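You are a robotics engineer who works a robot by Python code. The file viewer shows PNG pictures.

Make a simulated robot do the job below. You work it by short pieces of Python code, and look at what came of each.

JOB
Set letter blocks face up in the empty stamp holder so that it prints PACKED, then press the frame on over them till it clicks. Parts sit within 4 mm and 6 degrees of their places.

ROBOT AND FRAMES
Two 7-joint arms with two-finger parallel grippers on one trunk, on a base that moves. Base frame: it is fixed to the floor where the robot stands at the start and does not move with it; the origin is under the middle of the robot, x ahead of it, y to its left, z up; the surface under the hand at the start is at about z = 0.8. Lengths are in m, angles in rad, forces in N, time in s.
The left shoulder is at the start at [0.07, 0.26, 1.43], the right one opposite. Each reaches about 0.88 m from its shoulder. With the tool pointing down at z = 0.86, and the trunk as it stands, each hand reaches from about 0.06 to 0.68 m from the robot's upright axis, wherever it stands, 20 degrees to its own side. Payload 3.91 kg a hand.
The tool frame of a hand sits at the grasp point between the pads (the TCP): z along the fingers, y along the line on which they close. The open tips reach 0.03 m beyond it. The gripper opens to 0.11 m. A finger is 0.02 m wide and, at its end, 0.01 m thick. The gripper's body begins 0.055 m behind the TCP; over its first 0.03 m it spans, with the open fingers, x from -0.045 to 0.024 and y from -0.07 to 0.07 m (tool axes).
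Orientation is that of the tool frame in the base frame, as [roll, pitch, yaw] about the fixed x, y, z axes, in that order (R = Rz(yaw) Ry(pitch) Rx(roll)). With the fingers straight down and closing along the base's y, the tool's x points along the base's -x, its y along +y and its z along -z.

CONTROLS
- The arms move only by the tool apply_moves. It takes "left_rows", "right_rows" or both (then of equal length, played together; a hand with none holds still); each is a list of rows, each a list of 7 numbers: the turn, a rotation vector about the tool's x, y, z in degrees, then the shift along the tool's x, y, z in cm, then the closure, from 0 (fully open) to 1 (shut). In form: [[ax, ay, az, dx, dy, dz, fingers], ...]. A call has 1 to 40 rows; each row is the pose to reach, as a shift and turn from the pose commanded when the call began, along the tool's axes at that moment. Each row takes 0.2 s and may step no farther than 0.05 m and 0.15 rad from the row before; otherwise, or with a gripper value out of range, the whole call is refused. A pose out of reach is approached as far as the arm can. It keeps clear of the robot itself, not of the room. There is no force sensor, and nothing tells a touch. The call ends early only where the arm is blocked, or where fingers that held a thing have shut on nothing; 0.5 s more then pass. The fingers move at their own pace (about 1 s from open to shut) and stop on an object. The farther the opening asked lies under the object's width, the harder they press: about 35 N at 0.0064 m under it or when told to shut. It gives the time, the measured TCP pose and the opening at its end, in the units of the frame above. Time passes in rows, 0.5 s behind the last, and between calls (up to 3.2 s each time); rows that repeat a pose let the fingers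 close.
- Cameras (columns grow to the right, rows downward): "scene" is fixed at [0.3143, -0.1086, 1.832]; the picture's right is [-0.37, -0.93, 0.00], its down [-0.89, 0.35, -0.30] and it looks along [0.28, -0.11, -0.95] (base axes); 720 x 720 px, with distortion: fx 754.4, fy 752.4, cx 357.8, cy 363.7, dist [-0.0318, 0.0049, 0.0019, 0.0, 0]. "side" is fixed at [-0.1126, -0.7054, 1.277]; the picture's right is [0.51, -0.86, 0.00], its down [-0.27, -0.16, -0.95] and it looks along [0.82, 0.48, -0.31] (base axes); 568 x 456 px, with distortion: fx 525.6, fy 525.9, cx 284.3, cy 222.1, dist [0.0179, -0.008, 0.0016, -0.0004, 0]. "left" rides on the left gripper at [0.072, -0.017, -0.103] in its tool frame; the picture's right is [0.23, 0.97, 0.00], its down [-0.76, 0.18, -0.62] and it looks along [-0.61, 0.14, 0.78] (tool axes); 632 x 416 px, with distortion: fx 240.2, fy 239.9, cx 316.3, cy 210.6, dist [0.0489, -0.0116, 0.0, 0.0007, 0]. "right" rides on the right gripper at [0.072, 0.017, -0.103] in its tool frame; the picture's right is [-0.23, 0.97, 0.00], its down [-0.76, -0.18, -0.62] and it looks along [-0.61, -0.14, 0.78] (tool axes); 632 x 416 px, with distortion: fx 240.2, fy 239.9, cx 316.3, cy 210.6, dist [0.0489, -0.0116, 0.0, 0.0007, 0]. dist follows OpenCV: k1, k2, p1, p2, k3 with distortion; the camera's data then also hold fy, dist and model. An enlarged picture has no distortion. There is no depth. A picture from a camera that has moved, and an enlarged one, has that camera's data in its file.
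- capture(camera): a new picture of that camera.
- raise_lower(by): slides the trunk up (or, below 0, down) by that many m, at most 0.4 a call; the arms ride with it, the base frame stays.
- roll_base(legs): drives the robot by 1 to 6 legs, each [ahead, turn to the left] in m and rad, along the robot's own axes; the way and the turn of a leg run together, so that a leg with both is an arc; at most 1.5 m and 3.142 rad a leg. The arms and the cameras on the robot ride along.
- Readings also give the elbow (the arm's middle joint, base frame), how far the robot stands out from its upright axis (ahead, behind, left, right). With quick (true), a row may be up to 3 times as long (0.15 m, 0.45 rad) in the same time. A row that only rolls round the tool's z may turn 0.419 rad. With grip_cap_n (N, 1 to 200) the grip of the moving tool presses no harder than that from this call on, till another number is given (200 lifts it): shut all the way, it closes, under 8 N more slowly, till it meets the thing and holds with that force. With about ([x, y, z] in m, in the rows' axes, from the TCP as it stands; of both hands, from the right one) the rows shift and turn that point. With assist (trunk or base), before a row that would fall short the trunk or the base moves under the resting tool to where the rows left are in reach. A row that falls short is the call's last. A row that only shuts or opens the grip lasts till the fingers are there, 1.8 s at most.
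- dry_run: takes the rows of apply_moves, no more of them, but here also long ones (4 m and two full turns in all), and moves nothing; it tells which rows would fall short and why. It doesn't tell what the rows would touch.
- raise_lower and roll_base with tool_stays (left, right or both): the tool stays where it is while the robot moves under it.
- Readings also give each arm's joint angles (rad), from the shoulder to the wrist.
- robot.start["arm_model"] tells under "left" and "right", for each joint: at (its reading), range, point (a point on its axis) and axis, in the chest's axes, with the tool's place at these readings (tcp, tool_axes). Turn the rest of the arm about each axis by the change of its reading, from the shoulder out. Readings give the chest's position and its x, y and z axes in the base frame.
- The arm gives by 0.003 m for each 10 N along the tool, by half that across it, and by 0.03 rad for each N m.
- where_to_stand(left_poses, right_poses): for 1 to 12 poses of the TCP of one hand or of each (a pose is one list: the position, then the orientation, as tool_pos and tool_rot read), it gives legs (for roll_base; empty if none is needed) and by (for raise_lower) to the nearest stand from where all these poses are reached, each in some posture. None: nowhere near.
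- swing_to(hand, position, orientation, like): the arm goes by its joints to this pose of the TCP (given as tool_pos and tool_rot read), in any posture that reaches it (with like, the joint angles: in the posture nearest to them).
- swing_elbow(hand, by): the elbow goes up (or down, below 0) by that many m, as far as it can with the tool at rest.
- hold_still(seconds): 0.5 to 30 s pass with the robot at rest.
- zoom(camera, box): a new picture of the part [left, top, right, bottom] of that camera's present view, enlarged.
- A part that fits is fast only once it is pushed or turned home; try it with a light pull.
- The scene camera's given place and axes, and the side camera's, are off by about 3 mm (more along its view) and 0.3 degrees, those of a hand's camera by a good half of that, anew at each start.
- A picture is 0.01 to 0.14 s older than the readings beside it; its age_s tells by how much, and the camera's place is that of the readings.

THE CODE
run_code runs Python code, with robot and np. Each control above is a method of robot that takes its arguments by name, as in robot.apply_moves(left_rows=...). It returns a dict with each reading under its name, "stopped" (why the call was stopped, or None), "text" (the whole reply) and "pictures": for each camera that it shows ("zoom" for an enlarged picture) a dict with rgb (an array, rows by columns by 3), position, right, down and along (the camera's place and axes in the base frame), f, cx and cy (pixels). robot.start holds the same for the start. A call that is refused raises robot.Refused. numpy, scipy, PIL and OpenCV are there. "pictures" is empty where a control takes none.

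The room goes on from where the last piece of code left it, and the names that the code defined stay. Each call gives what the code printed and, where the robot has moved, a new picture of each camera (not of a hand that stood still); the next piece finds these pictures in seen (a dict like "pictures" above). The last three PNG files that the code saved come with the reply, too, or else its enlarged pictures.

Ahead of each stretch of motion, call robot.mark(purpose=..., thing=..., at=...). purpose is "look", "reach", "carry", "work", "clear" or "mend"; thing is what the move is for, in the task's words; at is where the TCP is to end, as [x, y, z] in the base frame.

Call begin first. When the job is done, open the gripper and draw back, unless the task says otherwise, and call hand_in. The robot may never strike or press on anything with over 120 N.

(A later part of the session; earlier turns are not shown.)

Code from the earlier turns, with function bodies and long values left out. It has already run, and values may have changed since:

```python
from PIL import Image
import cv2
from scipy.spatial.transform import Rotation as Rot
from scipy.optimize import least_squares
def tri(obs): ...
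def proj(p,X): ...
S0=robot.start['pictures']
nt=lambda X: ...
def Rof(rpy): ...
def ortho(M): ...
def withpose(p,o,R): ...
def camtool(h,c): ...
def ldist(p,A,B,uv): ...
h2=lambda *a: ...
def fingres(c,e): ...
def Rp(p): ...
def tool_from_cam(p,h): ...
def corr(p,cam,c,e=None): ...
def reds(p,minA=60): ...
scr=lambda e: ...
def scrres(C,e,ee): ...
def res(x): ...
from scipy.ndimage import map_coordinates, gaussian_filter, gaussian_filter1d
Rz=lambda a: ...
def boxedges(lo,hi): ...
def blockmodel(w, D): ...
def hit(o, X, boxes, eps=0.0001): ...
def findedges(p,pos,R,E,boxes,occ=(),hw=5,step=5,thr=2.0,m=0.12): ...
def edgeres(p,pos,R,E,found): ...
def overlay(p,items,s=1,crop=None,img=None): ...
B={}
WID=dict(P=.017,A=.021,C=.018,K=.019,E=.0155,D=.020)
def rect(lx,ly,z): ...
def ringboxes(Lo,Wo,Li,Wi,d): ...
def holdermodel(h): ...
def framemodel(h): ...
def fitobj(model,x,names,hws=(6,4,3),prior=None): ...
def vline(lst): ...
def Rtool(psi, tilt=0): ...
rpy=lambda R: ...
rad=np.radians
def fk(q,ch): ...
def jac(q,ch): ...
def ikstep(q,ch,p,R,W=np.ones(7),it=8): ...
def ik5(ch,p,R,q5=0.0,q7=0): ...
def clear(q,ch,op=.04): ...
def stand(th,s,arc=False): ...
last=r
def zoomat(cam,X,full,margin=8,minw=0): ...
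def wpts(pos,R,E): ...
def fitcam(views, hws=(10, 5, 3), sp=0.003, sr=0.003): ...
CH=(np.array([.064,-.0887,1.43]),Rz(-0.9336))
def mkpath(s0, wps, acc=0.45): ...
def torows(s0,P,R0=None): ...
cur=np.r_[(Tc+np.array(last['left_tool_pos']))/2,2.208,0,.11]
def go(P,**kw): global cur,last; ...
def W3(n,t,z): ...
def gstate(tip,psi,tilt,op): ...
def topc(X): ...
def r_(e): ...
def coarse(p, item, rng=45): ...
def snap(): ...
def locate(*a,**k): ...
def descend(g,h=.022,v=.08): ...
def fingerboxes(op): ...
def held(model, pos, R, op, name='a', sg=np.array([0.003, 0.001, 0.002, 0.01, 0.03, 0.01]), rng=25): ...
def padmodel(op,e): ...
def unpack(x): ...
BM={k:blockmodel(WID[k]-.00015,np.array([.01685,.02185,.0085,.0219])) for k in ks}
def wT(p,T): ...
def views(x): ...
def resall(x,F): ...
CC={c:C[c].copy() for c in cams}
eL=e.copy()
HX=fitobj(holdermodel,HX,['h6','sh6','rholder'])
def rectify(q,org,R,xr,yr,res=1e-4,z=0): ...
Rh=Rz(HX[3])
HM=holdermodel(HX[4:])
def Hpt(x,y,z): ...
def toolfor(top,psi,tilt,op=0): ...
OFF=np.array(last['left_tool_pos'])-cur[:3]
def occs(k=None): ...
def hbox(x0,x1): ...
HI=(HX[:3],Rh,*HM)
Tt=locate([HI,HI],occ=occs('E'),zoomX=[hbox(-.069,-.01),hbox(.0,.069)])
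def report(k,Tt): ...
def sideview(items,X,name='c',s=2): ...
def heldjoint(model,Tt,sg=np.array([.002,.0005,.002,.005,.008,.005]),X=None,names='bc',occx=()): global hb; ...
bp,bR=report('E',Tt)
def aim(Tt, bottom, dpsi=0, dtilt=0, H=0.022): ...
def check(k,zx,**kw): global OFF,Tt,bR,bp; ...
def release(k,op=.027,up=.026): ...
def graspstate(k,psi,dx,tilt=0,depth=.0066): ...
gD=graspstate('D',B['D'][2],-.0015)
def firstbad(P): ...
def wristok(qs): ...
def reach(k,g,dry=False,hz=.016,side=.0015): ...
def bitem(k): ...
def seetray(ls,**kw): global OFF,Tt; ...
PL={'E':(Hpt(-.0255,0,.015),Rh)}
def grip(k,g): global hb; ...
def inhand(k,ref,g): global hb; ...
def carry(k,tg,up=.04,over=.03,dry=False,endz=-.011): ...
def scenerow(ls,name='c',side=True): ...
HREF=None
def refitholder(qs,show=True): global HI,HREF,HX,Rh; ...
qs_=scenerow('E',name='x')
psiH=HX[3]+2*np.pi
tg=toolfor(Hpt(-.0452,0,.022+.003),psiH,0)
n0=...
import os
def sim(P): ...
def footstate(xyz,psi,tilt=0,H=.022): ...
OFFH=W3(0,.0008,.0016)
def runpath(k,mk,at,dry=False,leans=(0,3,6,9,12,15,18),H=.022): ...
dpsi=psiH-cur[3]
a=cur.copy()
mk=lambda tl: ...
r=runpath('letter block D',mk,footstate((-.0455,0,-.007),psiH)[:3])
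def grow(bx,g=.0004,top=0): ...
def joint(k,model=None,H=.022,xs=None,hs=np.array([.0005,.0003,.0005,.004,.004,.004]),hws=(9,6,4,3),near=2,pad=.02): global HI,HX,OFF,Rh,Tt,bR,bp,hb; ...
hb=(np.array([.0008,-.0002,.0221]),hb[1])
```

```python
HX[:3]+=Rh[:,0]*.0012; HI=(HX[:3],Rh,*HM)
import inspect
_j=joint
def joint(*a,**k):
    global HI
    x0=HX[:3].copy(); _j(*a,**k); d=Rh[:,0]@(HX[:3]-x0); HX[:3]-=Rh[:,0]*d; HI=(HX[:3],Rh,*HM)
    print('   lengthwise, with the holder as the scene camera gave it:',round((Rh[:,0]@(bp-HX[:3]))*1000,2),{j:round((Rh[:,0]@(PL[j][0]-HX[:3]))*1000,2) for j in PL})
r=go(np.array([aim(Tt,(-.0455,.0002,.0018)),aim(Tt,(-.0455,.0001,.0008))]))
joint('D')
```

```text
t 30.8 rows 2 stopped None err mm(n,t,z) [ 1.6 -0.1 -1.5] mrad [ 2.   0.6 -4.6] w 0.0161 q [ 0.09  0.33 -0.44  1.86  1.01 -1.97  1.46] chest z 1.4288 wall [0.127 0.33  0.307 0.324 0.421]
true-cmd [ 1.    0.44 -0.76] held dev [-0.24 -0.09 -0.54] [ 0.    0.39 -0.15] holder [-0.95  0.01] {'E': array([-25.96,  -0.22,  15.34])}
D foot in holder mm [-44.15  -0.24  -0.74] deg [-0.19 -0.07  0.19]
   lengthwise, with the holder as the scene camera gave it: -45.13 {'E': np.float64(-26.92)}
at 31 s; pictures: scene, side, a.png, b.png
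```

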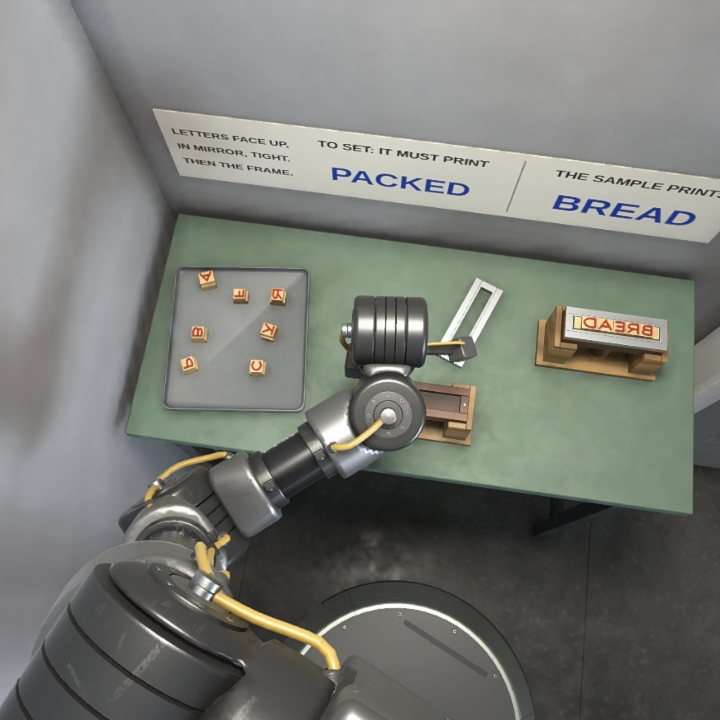

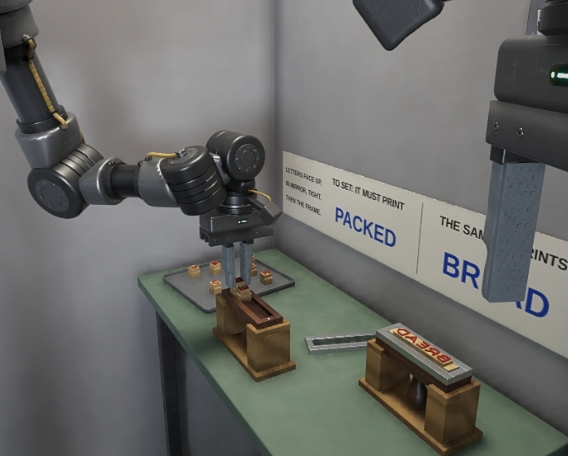

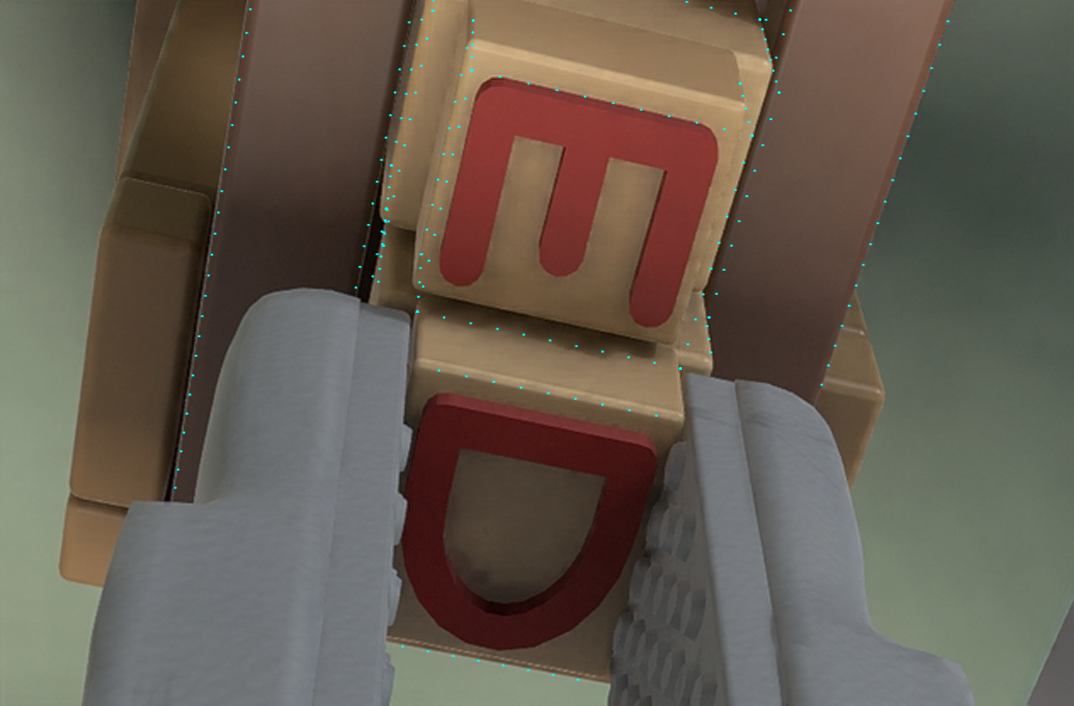

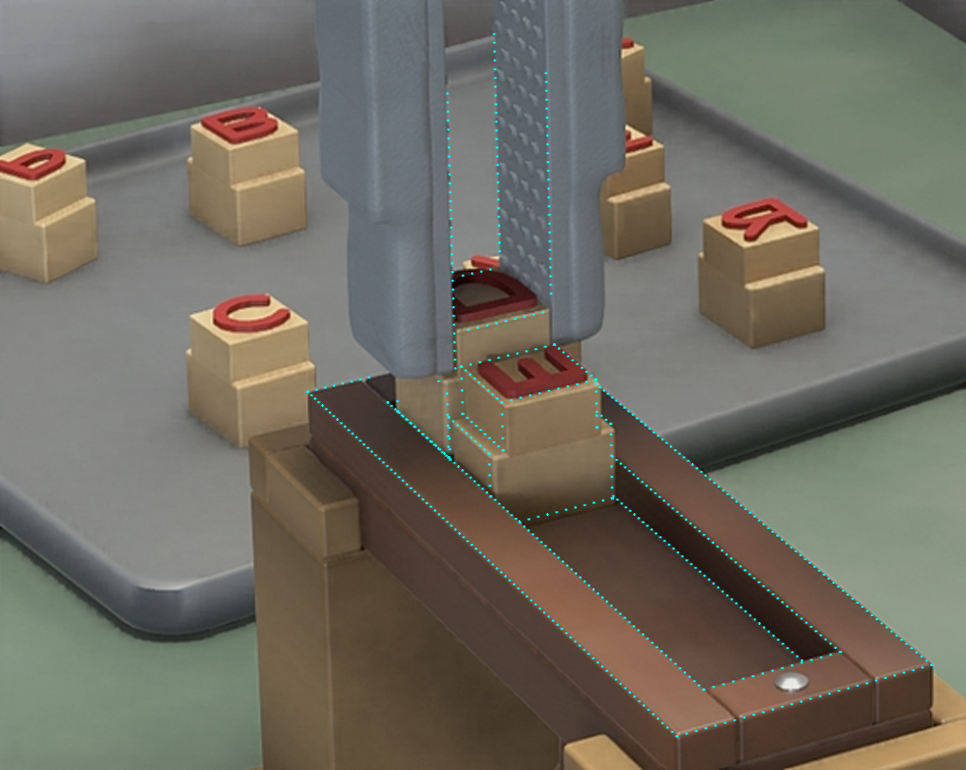

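```python
_fe=findedges
def redmask(p):
    im=gaussian_filter(p['rgb'].astype(float),(.7,.7,0)); m=(im[...,0]>1.95*im[...,1])&(im[...,0]>25)&(im[...,2]>0.8*im[...,1])
    m=cv2.morphologyEx(m.astype(np.uint8),cv2.MORPH_OPEN,np.ones((3,3),np.uint8)); return cv2.dilate(m,np.ones((5,5),np.uint8))>0
def prep(p):
    p['_g']=[gaussian_filter(p['rgb'][...,i].astype(float),0.6) for i in range(3)]; p['_r']=redmask(p); return p
def findedges(p,*a,**k):
    if '_r' not in p: prep(p)
    out=[]
    for i,pts in _fe(p,*a,**k):
        u=np.round(pts).astype(int); ok=~p['_r'][u[:,1],u[:,0]]
        if ok.any(): out.append((i,pts[ok]))
    return out
def vispts(q,pos,R,E,bx,occ,st=.001):
    out=[]
    for a,b in E:
        X=a+np.linspace(.08,.92,min(40,max(3,int(np.linalg.norm(b-a)/st))))[:,None]*(b-a); Xw=X@R.T+pos; ok=~hit(R.T@(q['position']-pos),X,bx)
        for po,Ro,bo in occ: ok&=~hit(Ro.T@(q['position']-po),(Xw-po)@Ro,bo)
        u=proj(q,Xw); d=u[-1]-u[0]; d/=np.linalg.norm(d); out+=[np.r_[x,-d[1],d[0]] for x in Xw[ok]]
    return np.array(out).reshape(-1,5)
def scan(q,items,rx=.004,ry=.0025,st=.0002):
    A=np.concatenate([vispts(q,*it) for it in items]); im=gaussian_filter(q['rgb'].astype(float),(1.3,1.3,0)); gx=np.gradient(im,axis=1);gy=np.gradient(im,axis=0)
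    bad=cv2.dilate(q['_r'].astype(np.uint8),np.ones((3,3),np.uint8))>0; gx[bad]=0;gy[bad]=0; H_,W_=bad.shape; best=(-1,None)
    for dx in np.arange(-rx,rx,st):
        for dy in np.arange(-ry,ry,st):
            d=Rh@[dx,dy,0]; u=np.round(proj(q,A[:,:3]-d)).astype(int); ok=(u[:,0]>=0)&(u[:,0]<W_)&(u[:,1]>=0)&(u[:,1]<H_); x,y=u[ok].T
            g=np.minimum(np.linalg.norm(gx[y,x]*A[ok,3:4]+gy[y,x]*A[ok,4:],axis=1),8).mean()
            if g>best[0]: best=(g,d)
    return best[1]
def joint(k,model=None,H=.022,xs=None,hs=np.array([.0003,.0002,.0002,.003,.003,.003]),hws=(7,5,3),near=1,pad=.02,keep=True):
    global Tt,hb,bp,bR,OFF,Ho
    snap(); op=last['left_gripper_width']; model=BM[k] if model is None else model
    Tr=tool_from_cam(last['pictures']['left'],'left'); T0=((Tr[0]+np.array(last['left_tool_pos']))/2,ortho(Tr[1]+Rof(last['left_tool_rot'])))
    c=Rh.T@(T0[0]-HX[:3]); pl=sorted(PL,key=lambda j:np.linalg.norm(PL[j][0]-T0[0]))[:near]; PM=padmodel(op,eL); fb=fingerboxes(op+.0014)
    full=corr(wT(last['pictures']['left'],T0),'left',CC['left']); sdq=corr(S0['side'],'side',CC['side'])
    Xb=wpts(T0[0]+T0[1]@hb0[0],T0[1]@hb0[1],model[0])
    if xs is None:
        X=np.r_[Xb,hbox(c[0]-pad,c[0]+pad),wpts(*PL[pl[0]],BM[pl[0]][0])]; hp=[zoomat('left',X,full,margin=4)]; sp=[zoomat('side',X,sdq,margin=3)]
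    else:
        hp=[zoomat('left',np.r_[hbox(*x),hbox(*x)+[0,0,Xb[:,2].max()-HX[2]]],full,margin=3) for x in xs]; sp=[zoomat('side',np.r_[Xb,hbox(-.069,.069)],sdq,margin=3)]
    for p in hp+sp: prep(p)
    RV=lambda v:Rot.from_rotvec(v).as_matrix()
    sg=np.r_[.002,.002,.002,.002,.002,.004,hs,.0002,.0002,.002,np.tile([.0002,.0003,.0001,.01],len(pl))]
    def state(e):
        T=(T0[0]+e[:3],RV(e[3:6])@T0[1]); h=(hb0[0]+e[6:9],RV(e[9:12])@hb0[1])
        return T,h,(HX[:3]+Rh@np.r_[0,e[12:14]],Rz(e[14])@Rh),{**PL,**{j:(PL[j][0]+Rh@e[15+4*i:18+4*i],Rz(e[18+4*i])@PL[j][1]) for i,j in enumerate(pl)}}
    def vws(e):
        T,h,Ho,pp=state(e); hw_=(T[0]+T[1]@h[0],T[1]@h[1]); V=[]
        O={'f':(*T,grow(fb,.0005)),'h':(*hw_,grow(model[1],.0002)),'H':(*Ho,HM[1]),**{j:(*pp[j],grow(BM[j][1],.0001)) for j in pp}}
        ex=lambda n:[v for m,v in O.items() if m!=n]
        for q,s_ in [(corr(wT(p,T),'left',CC['left']),2.) for p in hp]+[(corr(p,'side',CC['side']),1.) for p in sp]:
            V+=[(q,*hw_,*model,ex('h'),s_),(q,*Ho,*HM,ex('H'),s_)]+[(q,*pp[j],*BM[j],ex(j),s_) for j in pl]
            if s_==1: V.append((q,*T,*PM,ex('f'),s_))
        return V
    e=np.zeros(len(sg)); V=vws(e); e[:3]=scan(V[0][0],[v[1:6] for v in V[1:2+len(pl)]])
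    for hw in hws:
        F=[findedges(*v[:6],hw=hw if v[6]>1 else min(hw,5),thr=1.2,step=6) for v in vws(e)]
        s=least_squares(lambda e:np.concatenate([np.arcsinh(edgeres(*v[:4],f)/v[6]*2)/2 for v,f in zip(vws(e),F)]+[e/sg]),e,x_scale=1e-3,max_nfev=8); e=s.x
    V=vws(e); Tt,hb,Ho,pp=state(e); OFF=Tt[0]-cur[:3]
    print('true-cmd',(nt(OFF)*1000).round(2),'held dev',(e[6:9]*1000).round(2),np.degrees(e[9:12]).round(2),'holder y,z,yaw',(e[12:15]*1000).round(2),{j:(Ho[1].T@(pp[j][0]-Ho[0])*1000).round(2) for j in pl})
    bp,bR=Tt[0]+Tt[1]@hb[0],Tt[1]@hb[1]
    print(k,'foot in holder mm',(Rh.T@(bp-bR[:,2]*H-HX[:3])*1000).round(2),'(refit:',(Ho[1].T@(bp-bR[:,2]*H-Ho[0])*1000).round(2),') deg',np.degrees(Rot.from_matrix(Rh.T@bR).as_rotvec()).round(2))
    ims={}
    for v in V:
        q=v[0]; s_=1.6; img=ims.setdefault(id(q),cv2.resize(np.clip(255*(q['rgb']/255.)**.8,0,255).astype(np.uint8),None,fx=s_,fy=s_,interpolation=cv2.INTER_CUBIC))
        A=vispts(*v[:6],st=.0015)
        for u in (proj(q,A[:,:3]) if len(A) else []):
            if abs(u).max()<3000: cv2.circle(img,tuple(int(t) for t in np.round(((u+.5)*s_-.5)*16)),10,(0,255,255),-1,cv2.LINE_AA,4)
    for n,img in zip('abc',ims.values()): Image.fromarray(img).save(n+'.png')
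PL['E']=(Hpt(-.0262,-.0001,.015),Rh); hb0=(np.array([.0007,-.0002,.0222]),Rtool(gD[3]).T@Rz(gD[3]))
joint('D')
```

```text
true-cmd [0.84 0.16 0.26] held dev [-0.55  0.08  0.17] [-0.04  0.06  0.02] holder y,z,yaw [-0.46  0.55 -0.06] {'E': array([-25.97,   0.39,  14.39])}
D foot in holder mm [-45.18  -0.59  -0.21] (refit: [-45.18  -0.14  -0.77] ) deg [-0.3   0.17 -0.37]
at 31 s; pictures: a.png, b.png
```

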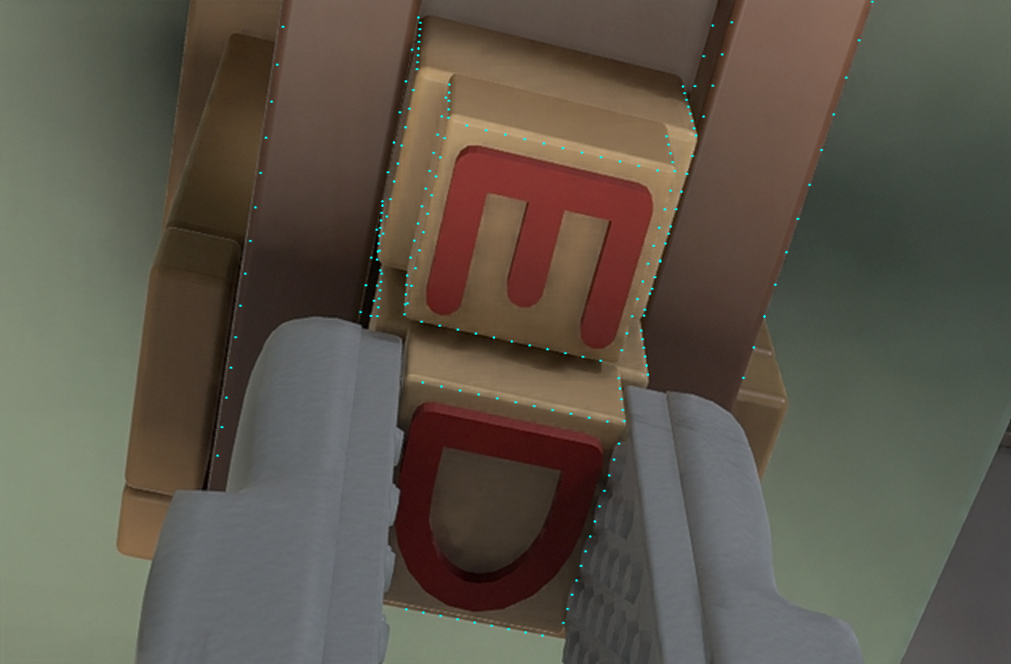

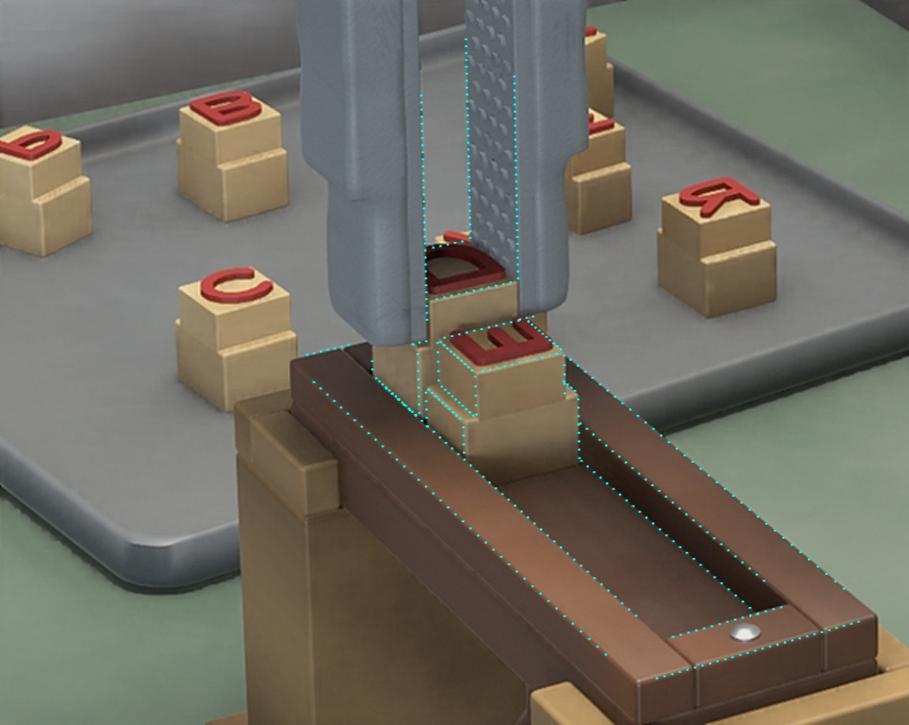

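```python
WID['E']=.016; BM['E']=blockmodel(WID['E']-.00015,np.array([.01685,.02185,.0085,.0219]))
def rel(*ds):
    out=[]
    for d in ds: s=cur.copy(); s[:3]+=Rh@np.array(d)/1000; out.append(s)
    return np.array(out)
r=go(rel((0,.1,-1.5),(-.2,.2,-4),(-.7,.2,-6)))
joint('D')
```

```text
t 31.8 rows 3 stopped None err mm(n,t,z) [2.4 0.6 0.6] mrad [ 4.   0.6 -4.6] w 0.0161 q [ 0.08  0.32 -0.43  1.84  1.01 -1.96  1.44] chest z 1.4288 wall [0.129 0.329 0.305 0.323 0.42 ]
true-cmd [1.18 0.55 1.61] held dev [-0.08 -0.04  0.15] [-0.05 -0.1   0.01] holder y,z,yaw [-0.46  0.55 -0.6 ] {'E': array([-26.01,   0.35,  14.31])}
D foot in holder mm [-45.9    0.05  -4.84] (refit: [-45.9    0.48  -5.4 ] ) deg [-0.32  0.38 -0.51]
at 32 s; pictures: scene, left, side, a.png, b.png
```

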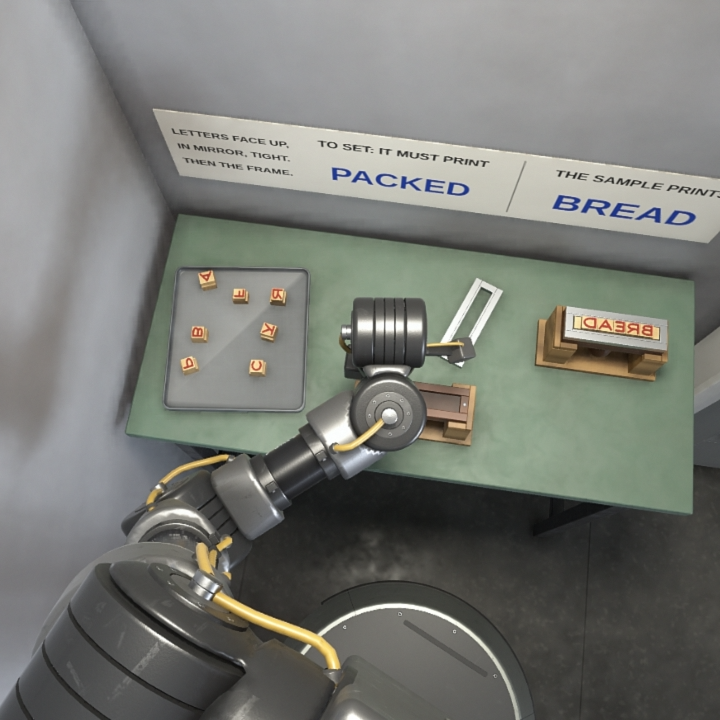

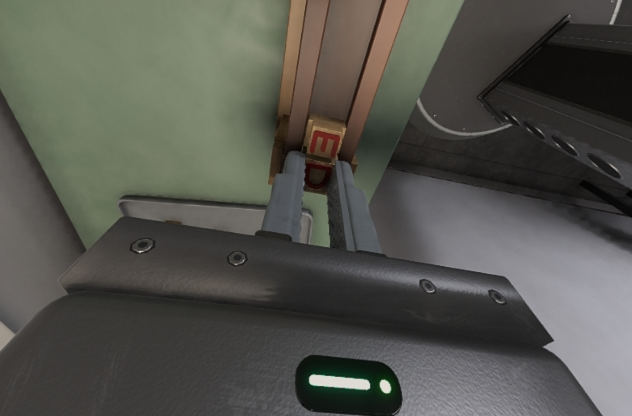

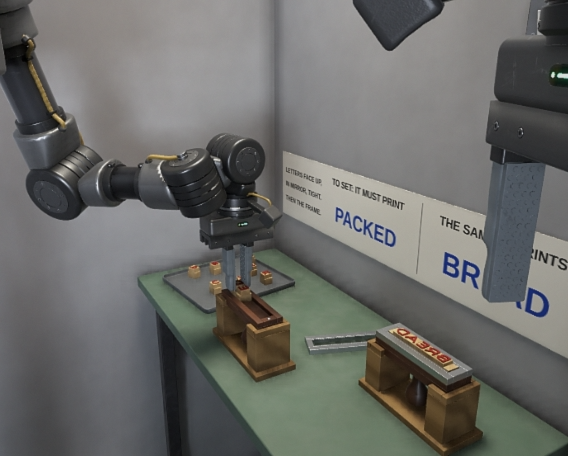

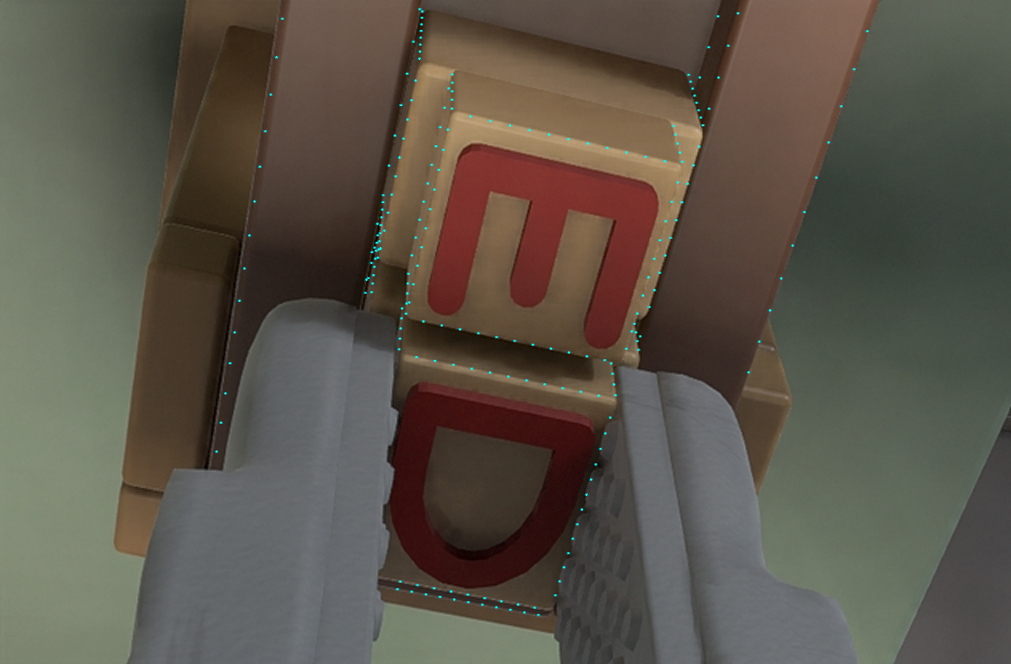

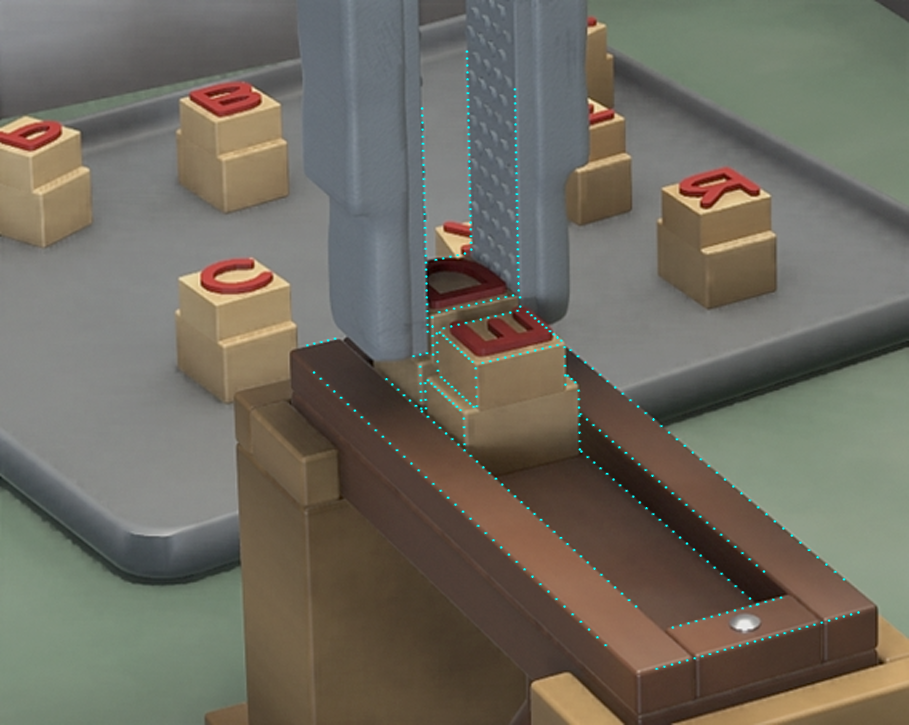

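```python
def release(k,op=.027,up=.017):
    o=cur.copy();o[5]=op; u=o.copy();u[2]+=up; P=np.r_[[o],mkpath(o,[(u,.12,0)])]
    d=robot.dry_run(left_rows=torows(cur,P))['text']
    if 'every' not in d: print(d); return
    robot.mark(purpose='clear',thing='letter block '+k,at=[float(v) for v in u[:3]])
    return go(P)
def reach(k,g,dry=False,hz=.016,side=.0005,leans=(0,4,8,12,16,20),f=.5):
    h=g.copy();h[2]+=hz; h[:3]-=W3(0,side,0); b=h.copy();b[2]=h[2]+.04
    for tl in leans:
        m=cur+(b-cur)*f; m[:2]=(cur+b)[:2]/2; m[2]=cur[2]-.002; m[4]+=rad(tl); m[5]=g[5]
        P=mkpath(cur,[(m,.24,.04),(b,.24,.05,.022),(h,.12,0)]); P[1:,5]=g[5]; qs=sim(P); ok=wristok(qs[1:])
        if ok: break
    cl=np.min([clear(q,CH)['side'] for q in qs],0); cb=np.min([clear(q,CH)['back'] for q in qs])
    d=robot.dry_run(left_rows=torows(cur,P))['text']; print(len(P),'lean',tl,ok,d,'q',qs[-1].round(2),'wall',cl,cb)
    if dry or not ok or 'every' not in d or cl.min()<.012: print(qs[:,4:].T.round(2)); return
    robot.mark(purpose='reach',thing='letter block '+k,at=[float(v) for v in g[:3]]); return go(P)
r=go(rel((-.3,-.3,-1.6)))
PL['D']=(Hpt(-.0462,0,.015),Rh)
r=release('D')
gK=graspstate('K',B['K'][2]+2*np.pi,.003,depth=.0062)
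if r: r=reach('K',gK)
if r: seetray('K'); qs_=scenerow('DE')
```

```text
t 32.3 rows 1 stopped None err mm(n,t,z) [0.5 0.4 0.5] mrad [ 2.   0.6 -4.6] w 0.0161 q [ 0.08  0.32 -0.43  1.84  1.02 -1.95  1.43] chest z 1.4289 wall [0.129 0.329 0.305 0.322 0.419]
t 34.0 rows 4 stopped None err mm(n,t,z) [0.6 2.3 2. ] mrad [ 1.   2.6 -0.6] w 0.027 q [ 0.09  0.36 -0.46  1.89  1.   -2.    1.49] chest z 1.4289 wall [0.121 0.327 0.308 0.323 0.421]
9 lean 0 True every row is in reach q [ 0.2   0.14  0.39  1.38  0.84 -1.64  0.59] wall [0.124 0.203 0.132 0.146 0.253] 0.121
t 36.2 rows 9 stopped None err mm(n,t,z) [-0.2  1.3 -0.1] mrad [0.7 4.5 2.1] w 0.0342 q [ 0.21  0.15  0.37  1.36  0.93 -1.65  0.52] chest z 1.4288 wall [0.185 0.211 0.134 0.146 0.253]
shift [array([-7,  3])] true-cmd mm [-0.89  1.36 -1.  ] mrad [-0.1  5.7  1.1] true-camread [-0.16  1.27 -0.43] res 0.18
D [-46.84  -1.1   14.84] span -56.84 -36.84 yaw 0.3
E [-26.03  -0.26  14.8 ] span -34.03 -18.03 yaw -0.4
at 36 s; pictures: scene, left, side, a.png, c.png
```

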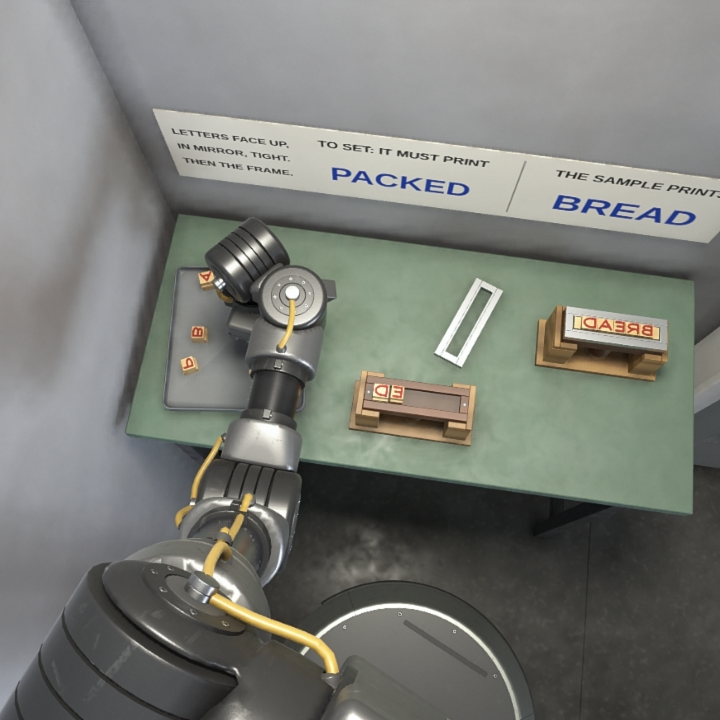

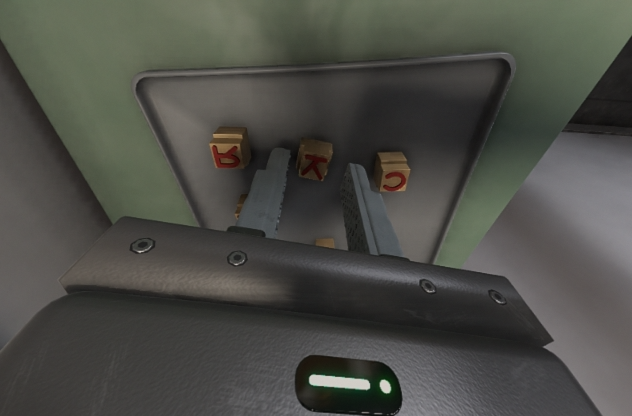

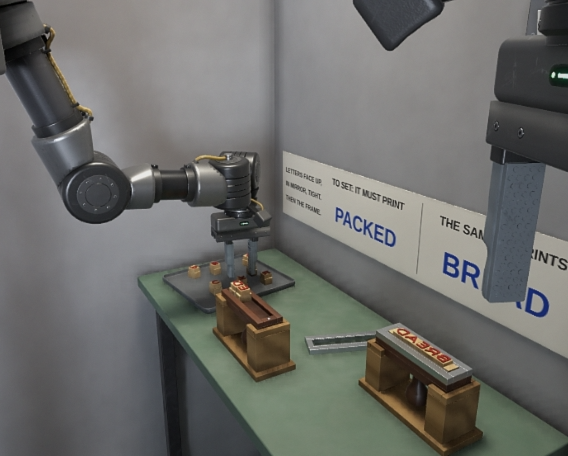

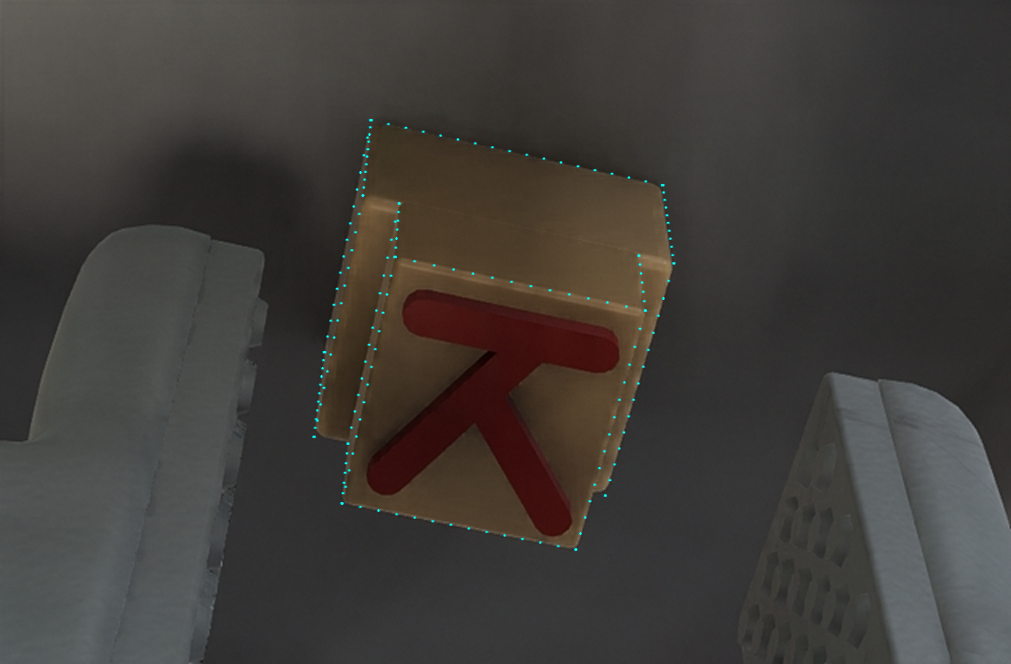

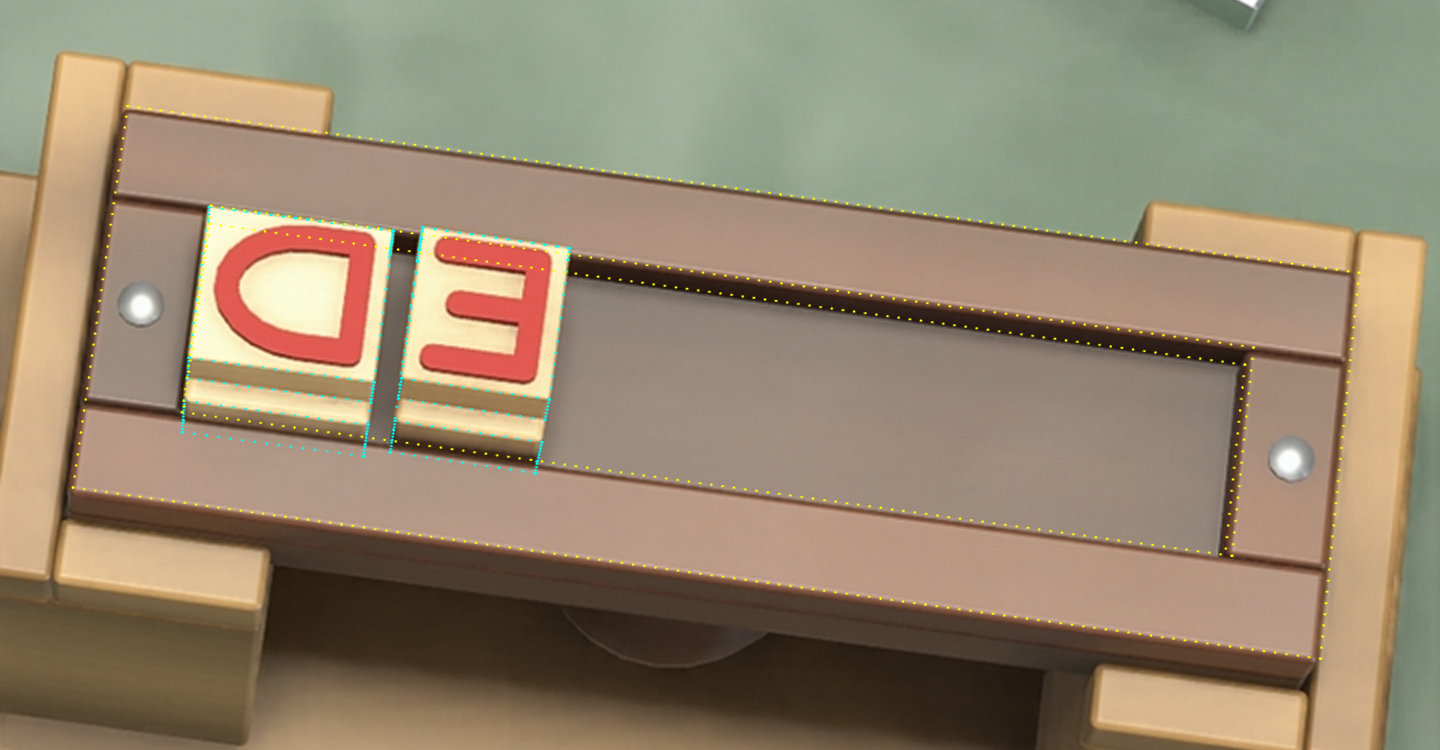

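```python
HX[:3]+=Rh@[0,-.0004,0]; HI=(HX[:3],Rh,*HM); psiH=HX[3]+2*np.pi
r=grip('K',gK); inhand('K','C',gK); hb0=hb
OFFH=W3(.001,.0008,.0012)
def carryrow(k,x,psi=None,up=.036,dry=False,first=None):
    psi=psiH+.004 if psi is None else psi
    dpsi=psi-cur[3]; a=cur.copy();a[2]+=up; f0=Rh.T@(cur[:3]-HX[:3])
    mk=lambda tl:mkpath(cur,[(a,.16,.012,.03),(footstate(((f0[0]-.085)/2,(f0[1]+.05)/2,-.014),cur[3]+.5*dpsi,tl+cur[4]/2),.24,.025),(footstate((-.085,.05,.011),cur[3]+.9*dpsi,tl*.3),.24,.03),
        (footstate((x+.005,.044,.011),psi),.24,.025,.018),(footstate((x+.002,0,.011),psi),.1,.01,.004),(footstate((x,0,.0028),psi),.04,0)])
    return runpath('letter block '+k,mk,footstate((x-.003,0,-.007),psi)[:3],dry=dry)
if .014<last['left_gripper_width']<.018:
    r=carryrow('K',-.0055)
    if r: joint('K')
```

```text
t 38.8 rows 4 stopped None err mm(n,t,z) [-0.4  0.3  1.9] mrad [ 0.6 -2.7  1.1] w 0.0164 q [ 0.23  0.11  0.43  1.32  0.9  -1.57  0.5 ] chest z 1.4288 wall [0.199 0.217 0.135 0.147 0.255]
shift [array([3, 5])] true-cmd mm [-0.3   0.25  0.96] mrad [-0.1 -2.6  0.9] true-camread [-0.01  1.41  0.  ] res 0.58
from world [-4.0082  0.805  25.7601]
held: shift [-3 -7] dev mm [ 0.62 -0.33 -0.08] deg [ 0.07 -0.02 -0.08] pos [-3.39 -0.13 25.68] res 0.5
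foot [[-217, 90, -75], [-215, 89, -51], [-182, 79, -30], [-142, 67, -11], [-100, 55, 4], [-57, 48, 11], [-21, 45, 11], [-2, 30, 11], [-3, 11, 11], [-4, 0, 7], [-6, 0, 3]]
11 lean 0 True every row is in reach q [ 0.13  0.26 -0.46  1.84  0.85 -1.96  1.63] wall [0.133 0.21  0.135 0.147 0.254] 0.119
t 41.4 rows 11 stopped None err mm(n,t,z) [ 1.  -0.7  1.5] mrad [ 1.   0.6 -2.3] w 0.0161 q [ 0.17  0.31 -0.56  1.83  1.   -1.99  1.58] chest z 1.4289 wall [0.148 0.368 0.355 0.368 0.465]
true-cmd [-0.02 -1.11  2.51] held dev [-0.06  0.06 -0.23] [0.04 0.2  0.01] holder y,z,yaw [-0.3   0.73  0.54] {'E': array([-26.  ,   0.32,  14.05])}
K foot in holder mm [-3.6  -1.09  4.35] (refit: [-3.61 -0.79  3.62] ) deg [ 0.07 -0.16  0.12]
at 41 s; pictures: scene, left, side, a.png, b.png
```

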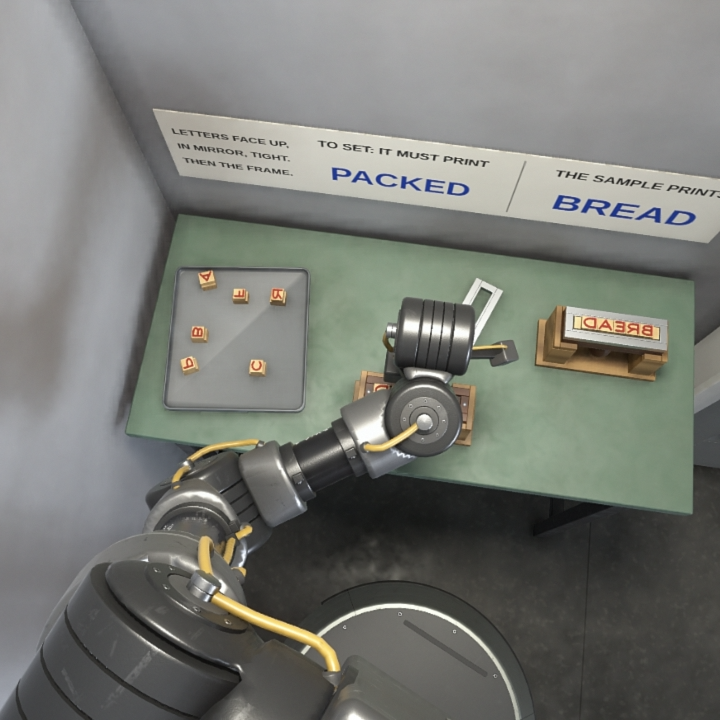

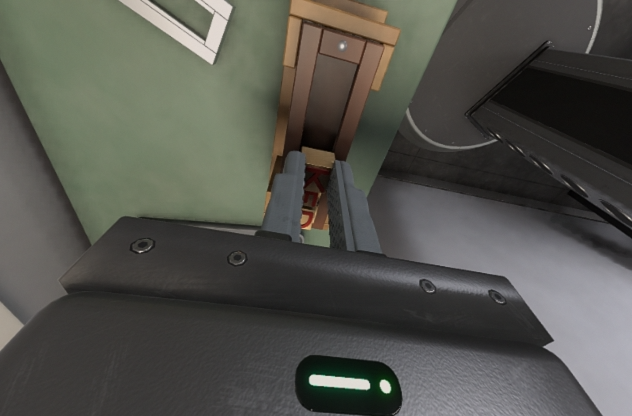

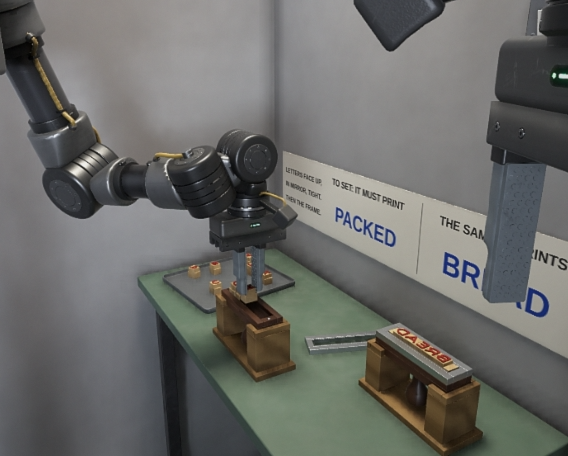

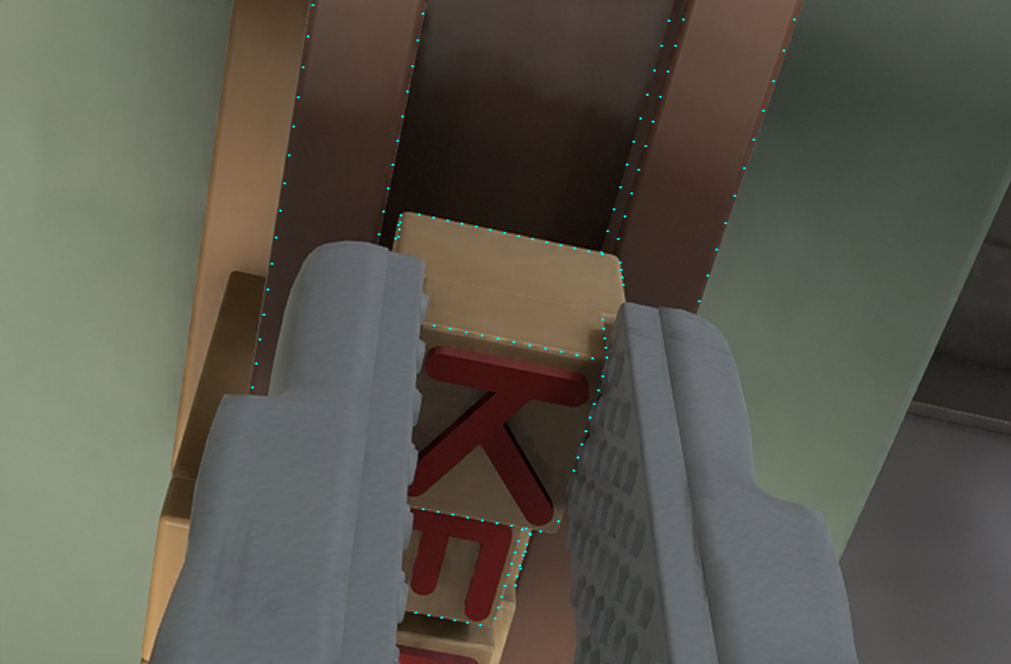

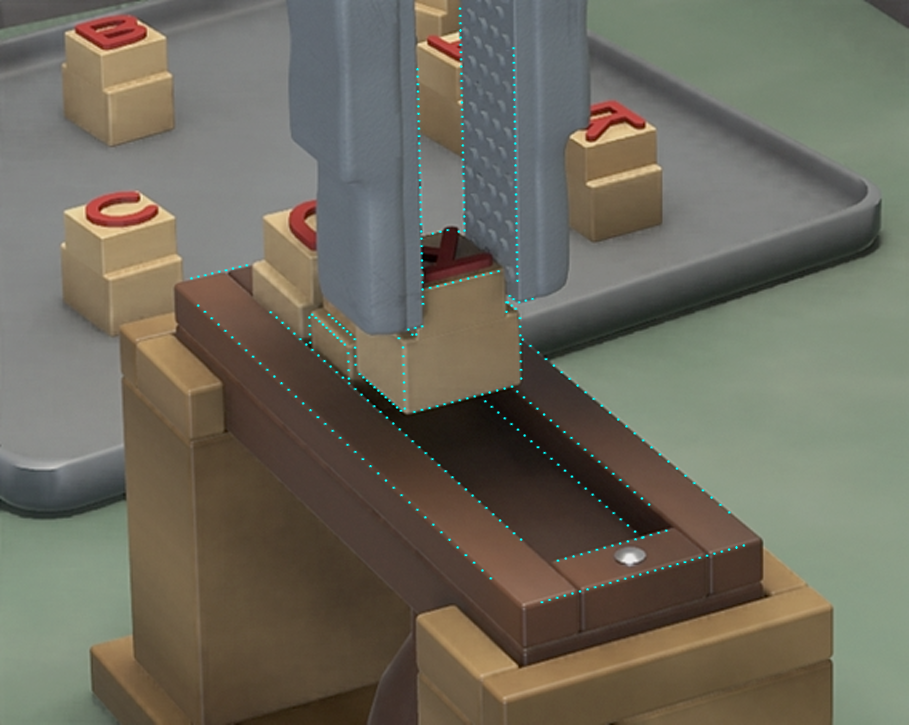

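```python
r=go(rel((-.8,.5,-1.3),(-1.5,.7,-2.7)))
joint('K')
```

```text
t 42.3 rows 2 stopped None err mm(n,t,z) [ 0.2 -0.1 -0.5] mrad [ 1.   0.6 -2.3] w 0.0161 q [ 0.16  0.3  -0.55  1.82  1.01 -1.98  1.56] chest z 1.4289 wall [0.149 0.367 0.352 0.366 0.463]
true-cmd [-0.42 -0.72 -0.71] held dev [-0.13  0.1  -0.04] [ 0.02  0.17 -0.02] holder y,z,yaw [-0.33  0.73  1.26] {'E': array([-26.16,   0.47,  14.11])}
K foot in holder mm [-5.58 -0.82 -1.78] (refit: [-5.58 -0.49 -2.5 ] ) deg [ 0.07 -0.13  0.08]
at 42 s; pictures: scene, left, side, a.png, b.png
```

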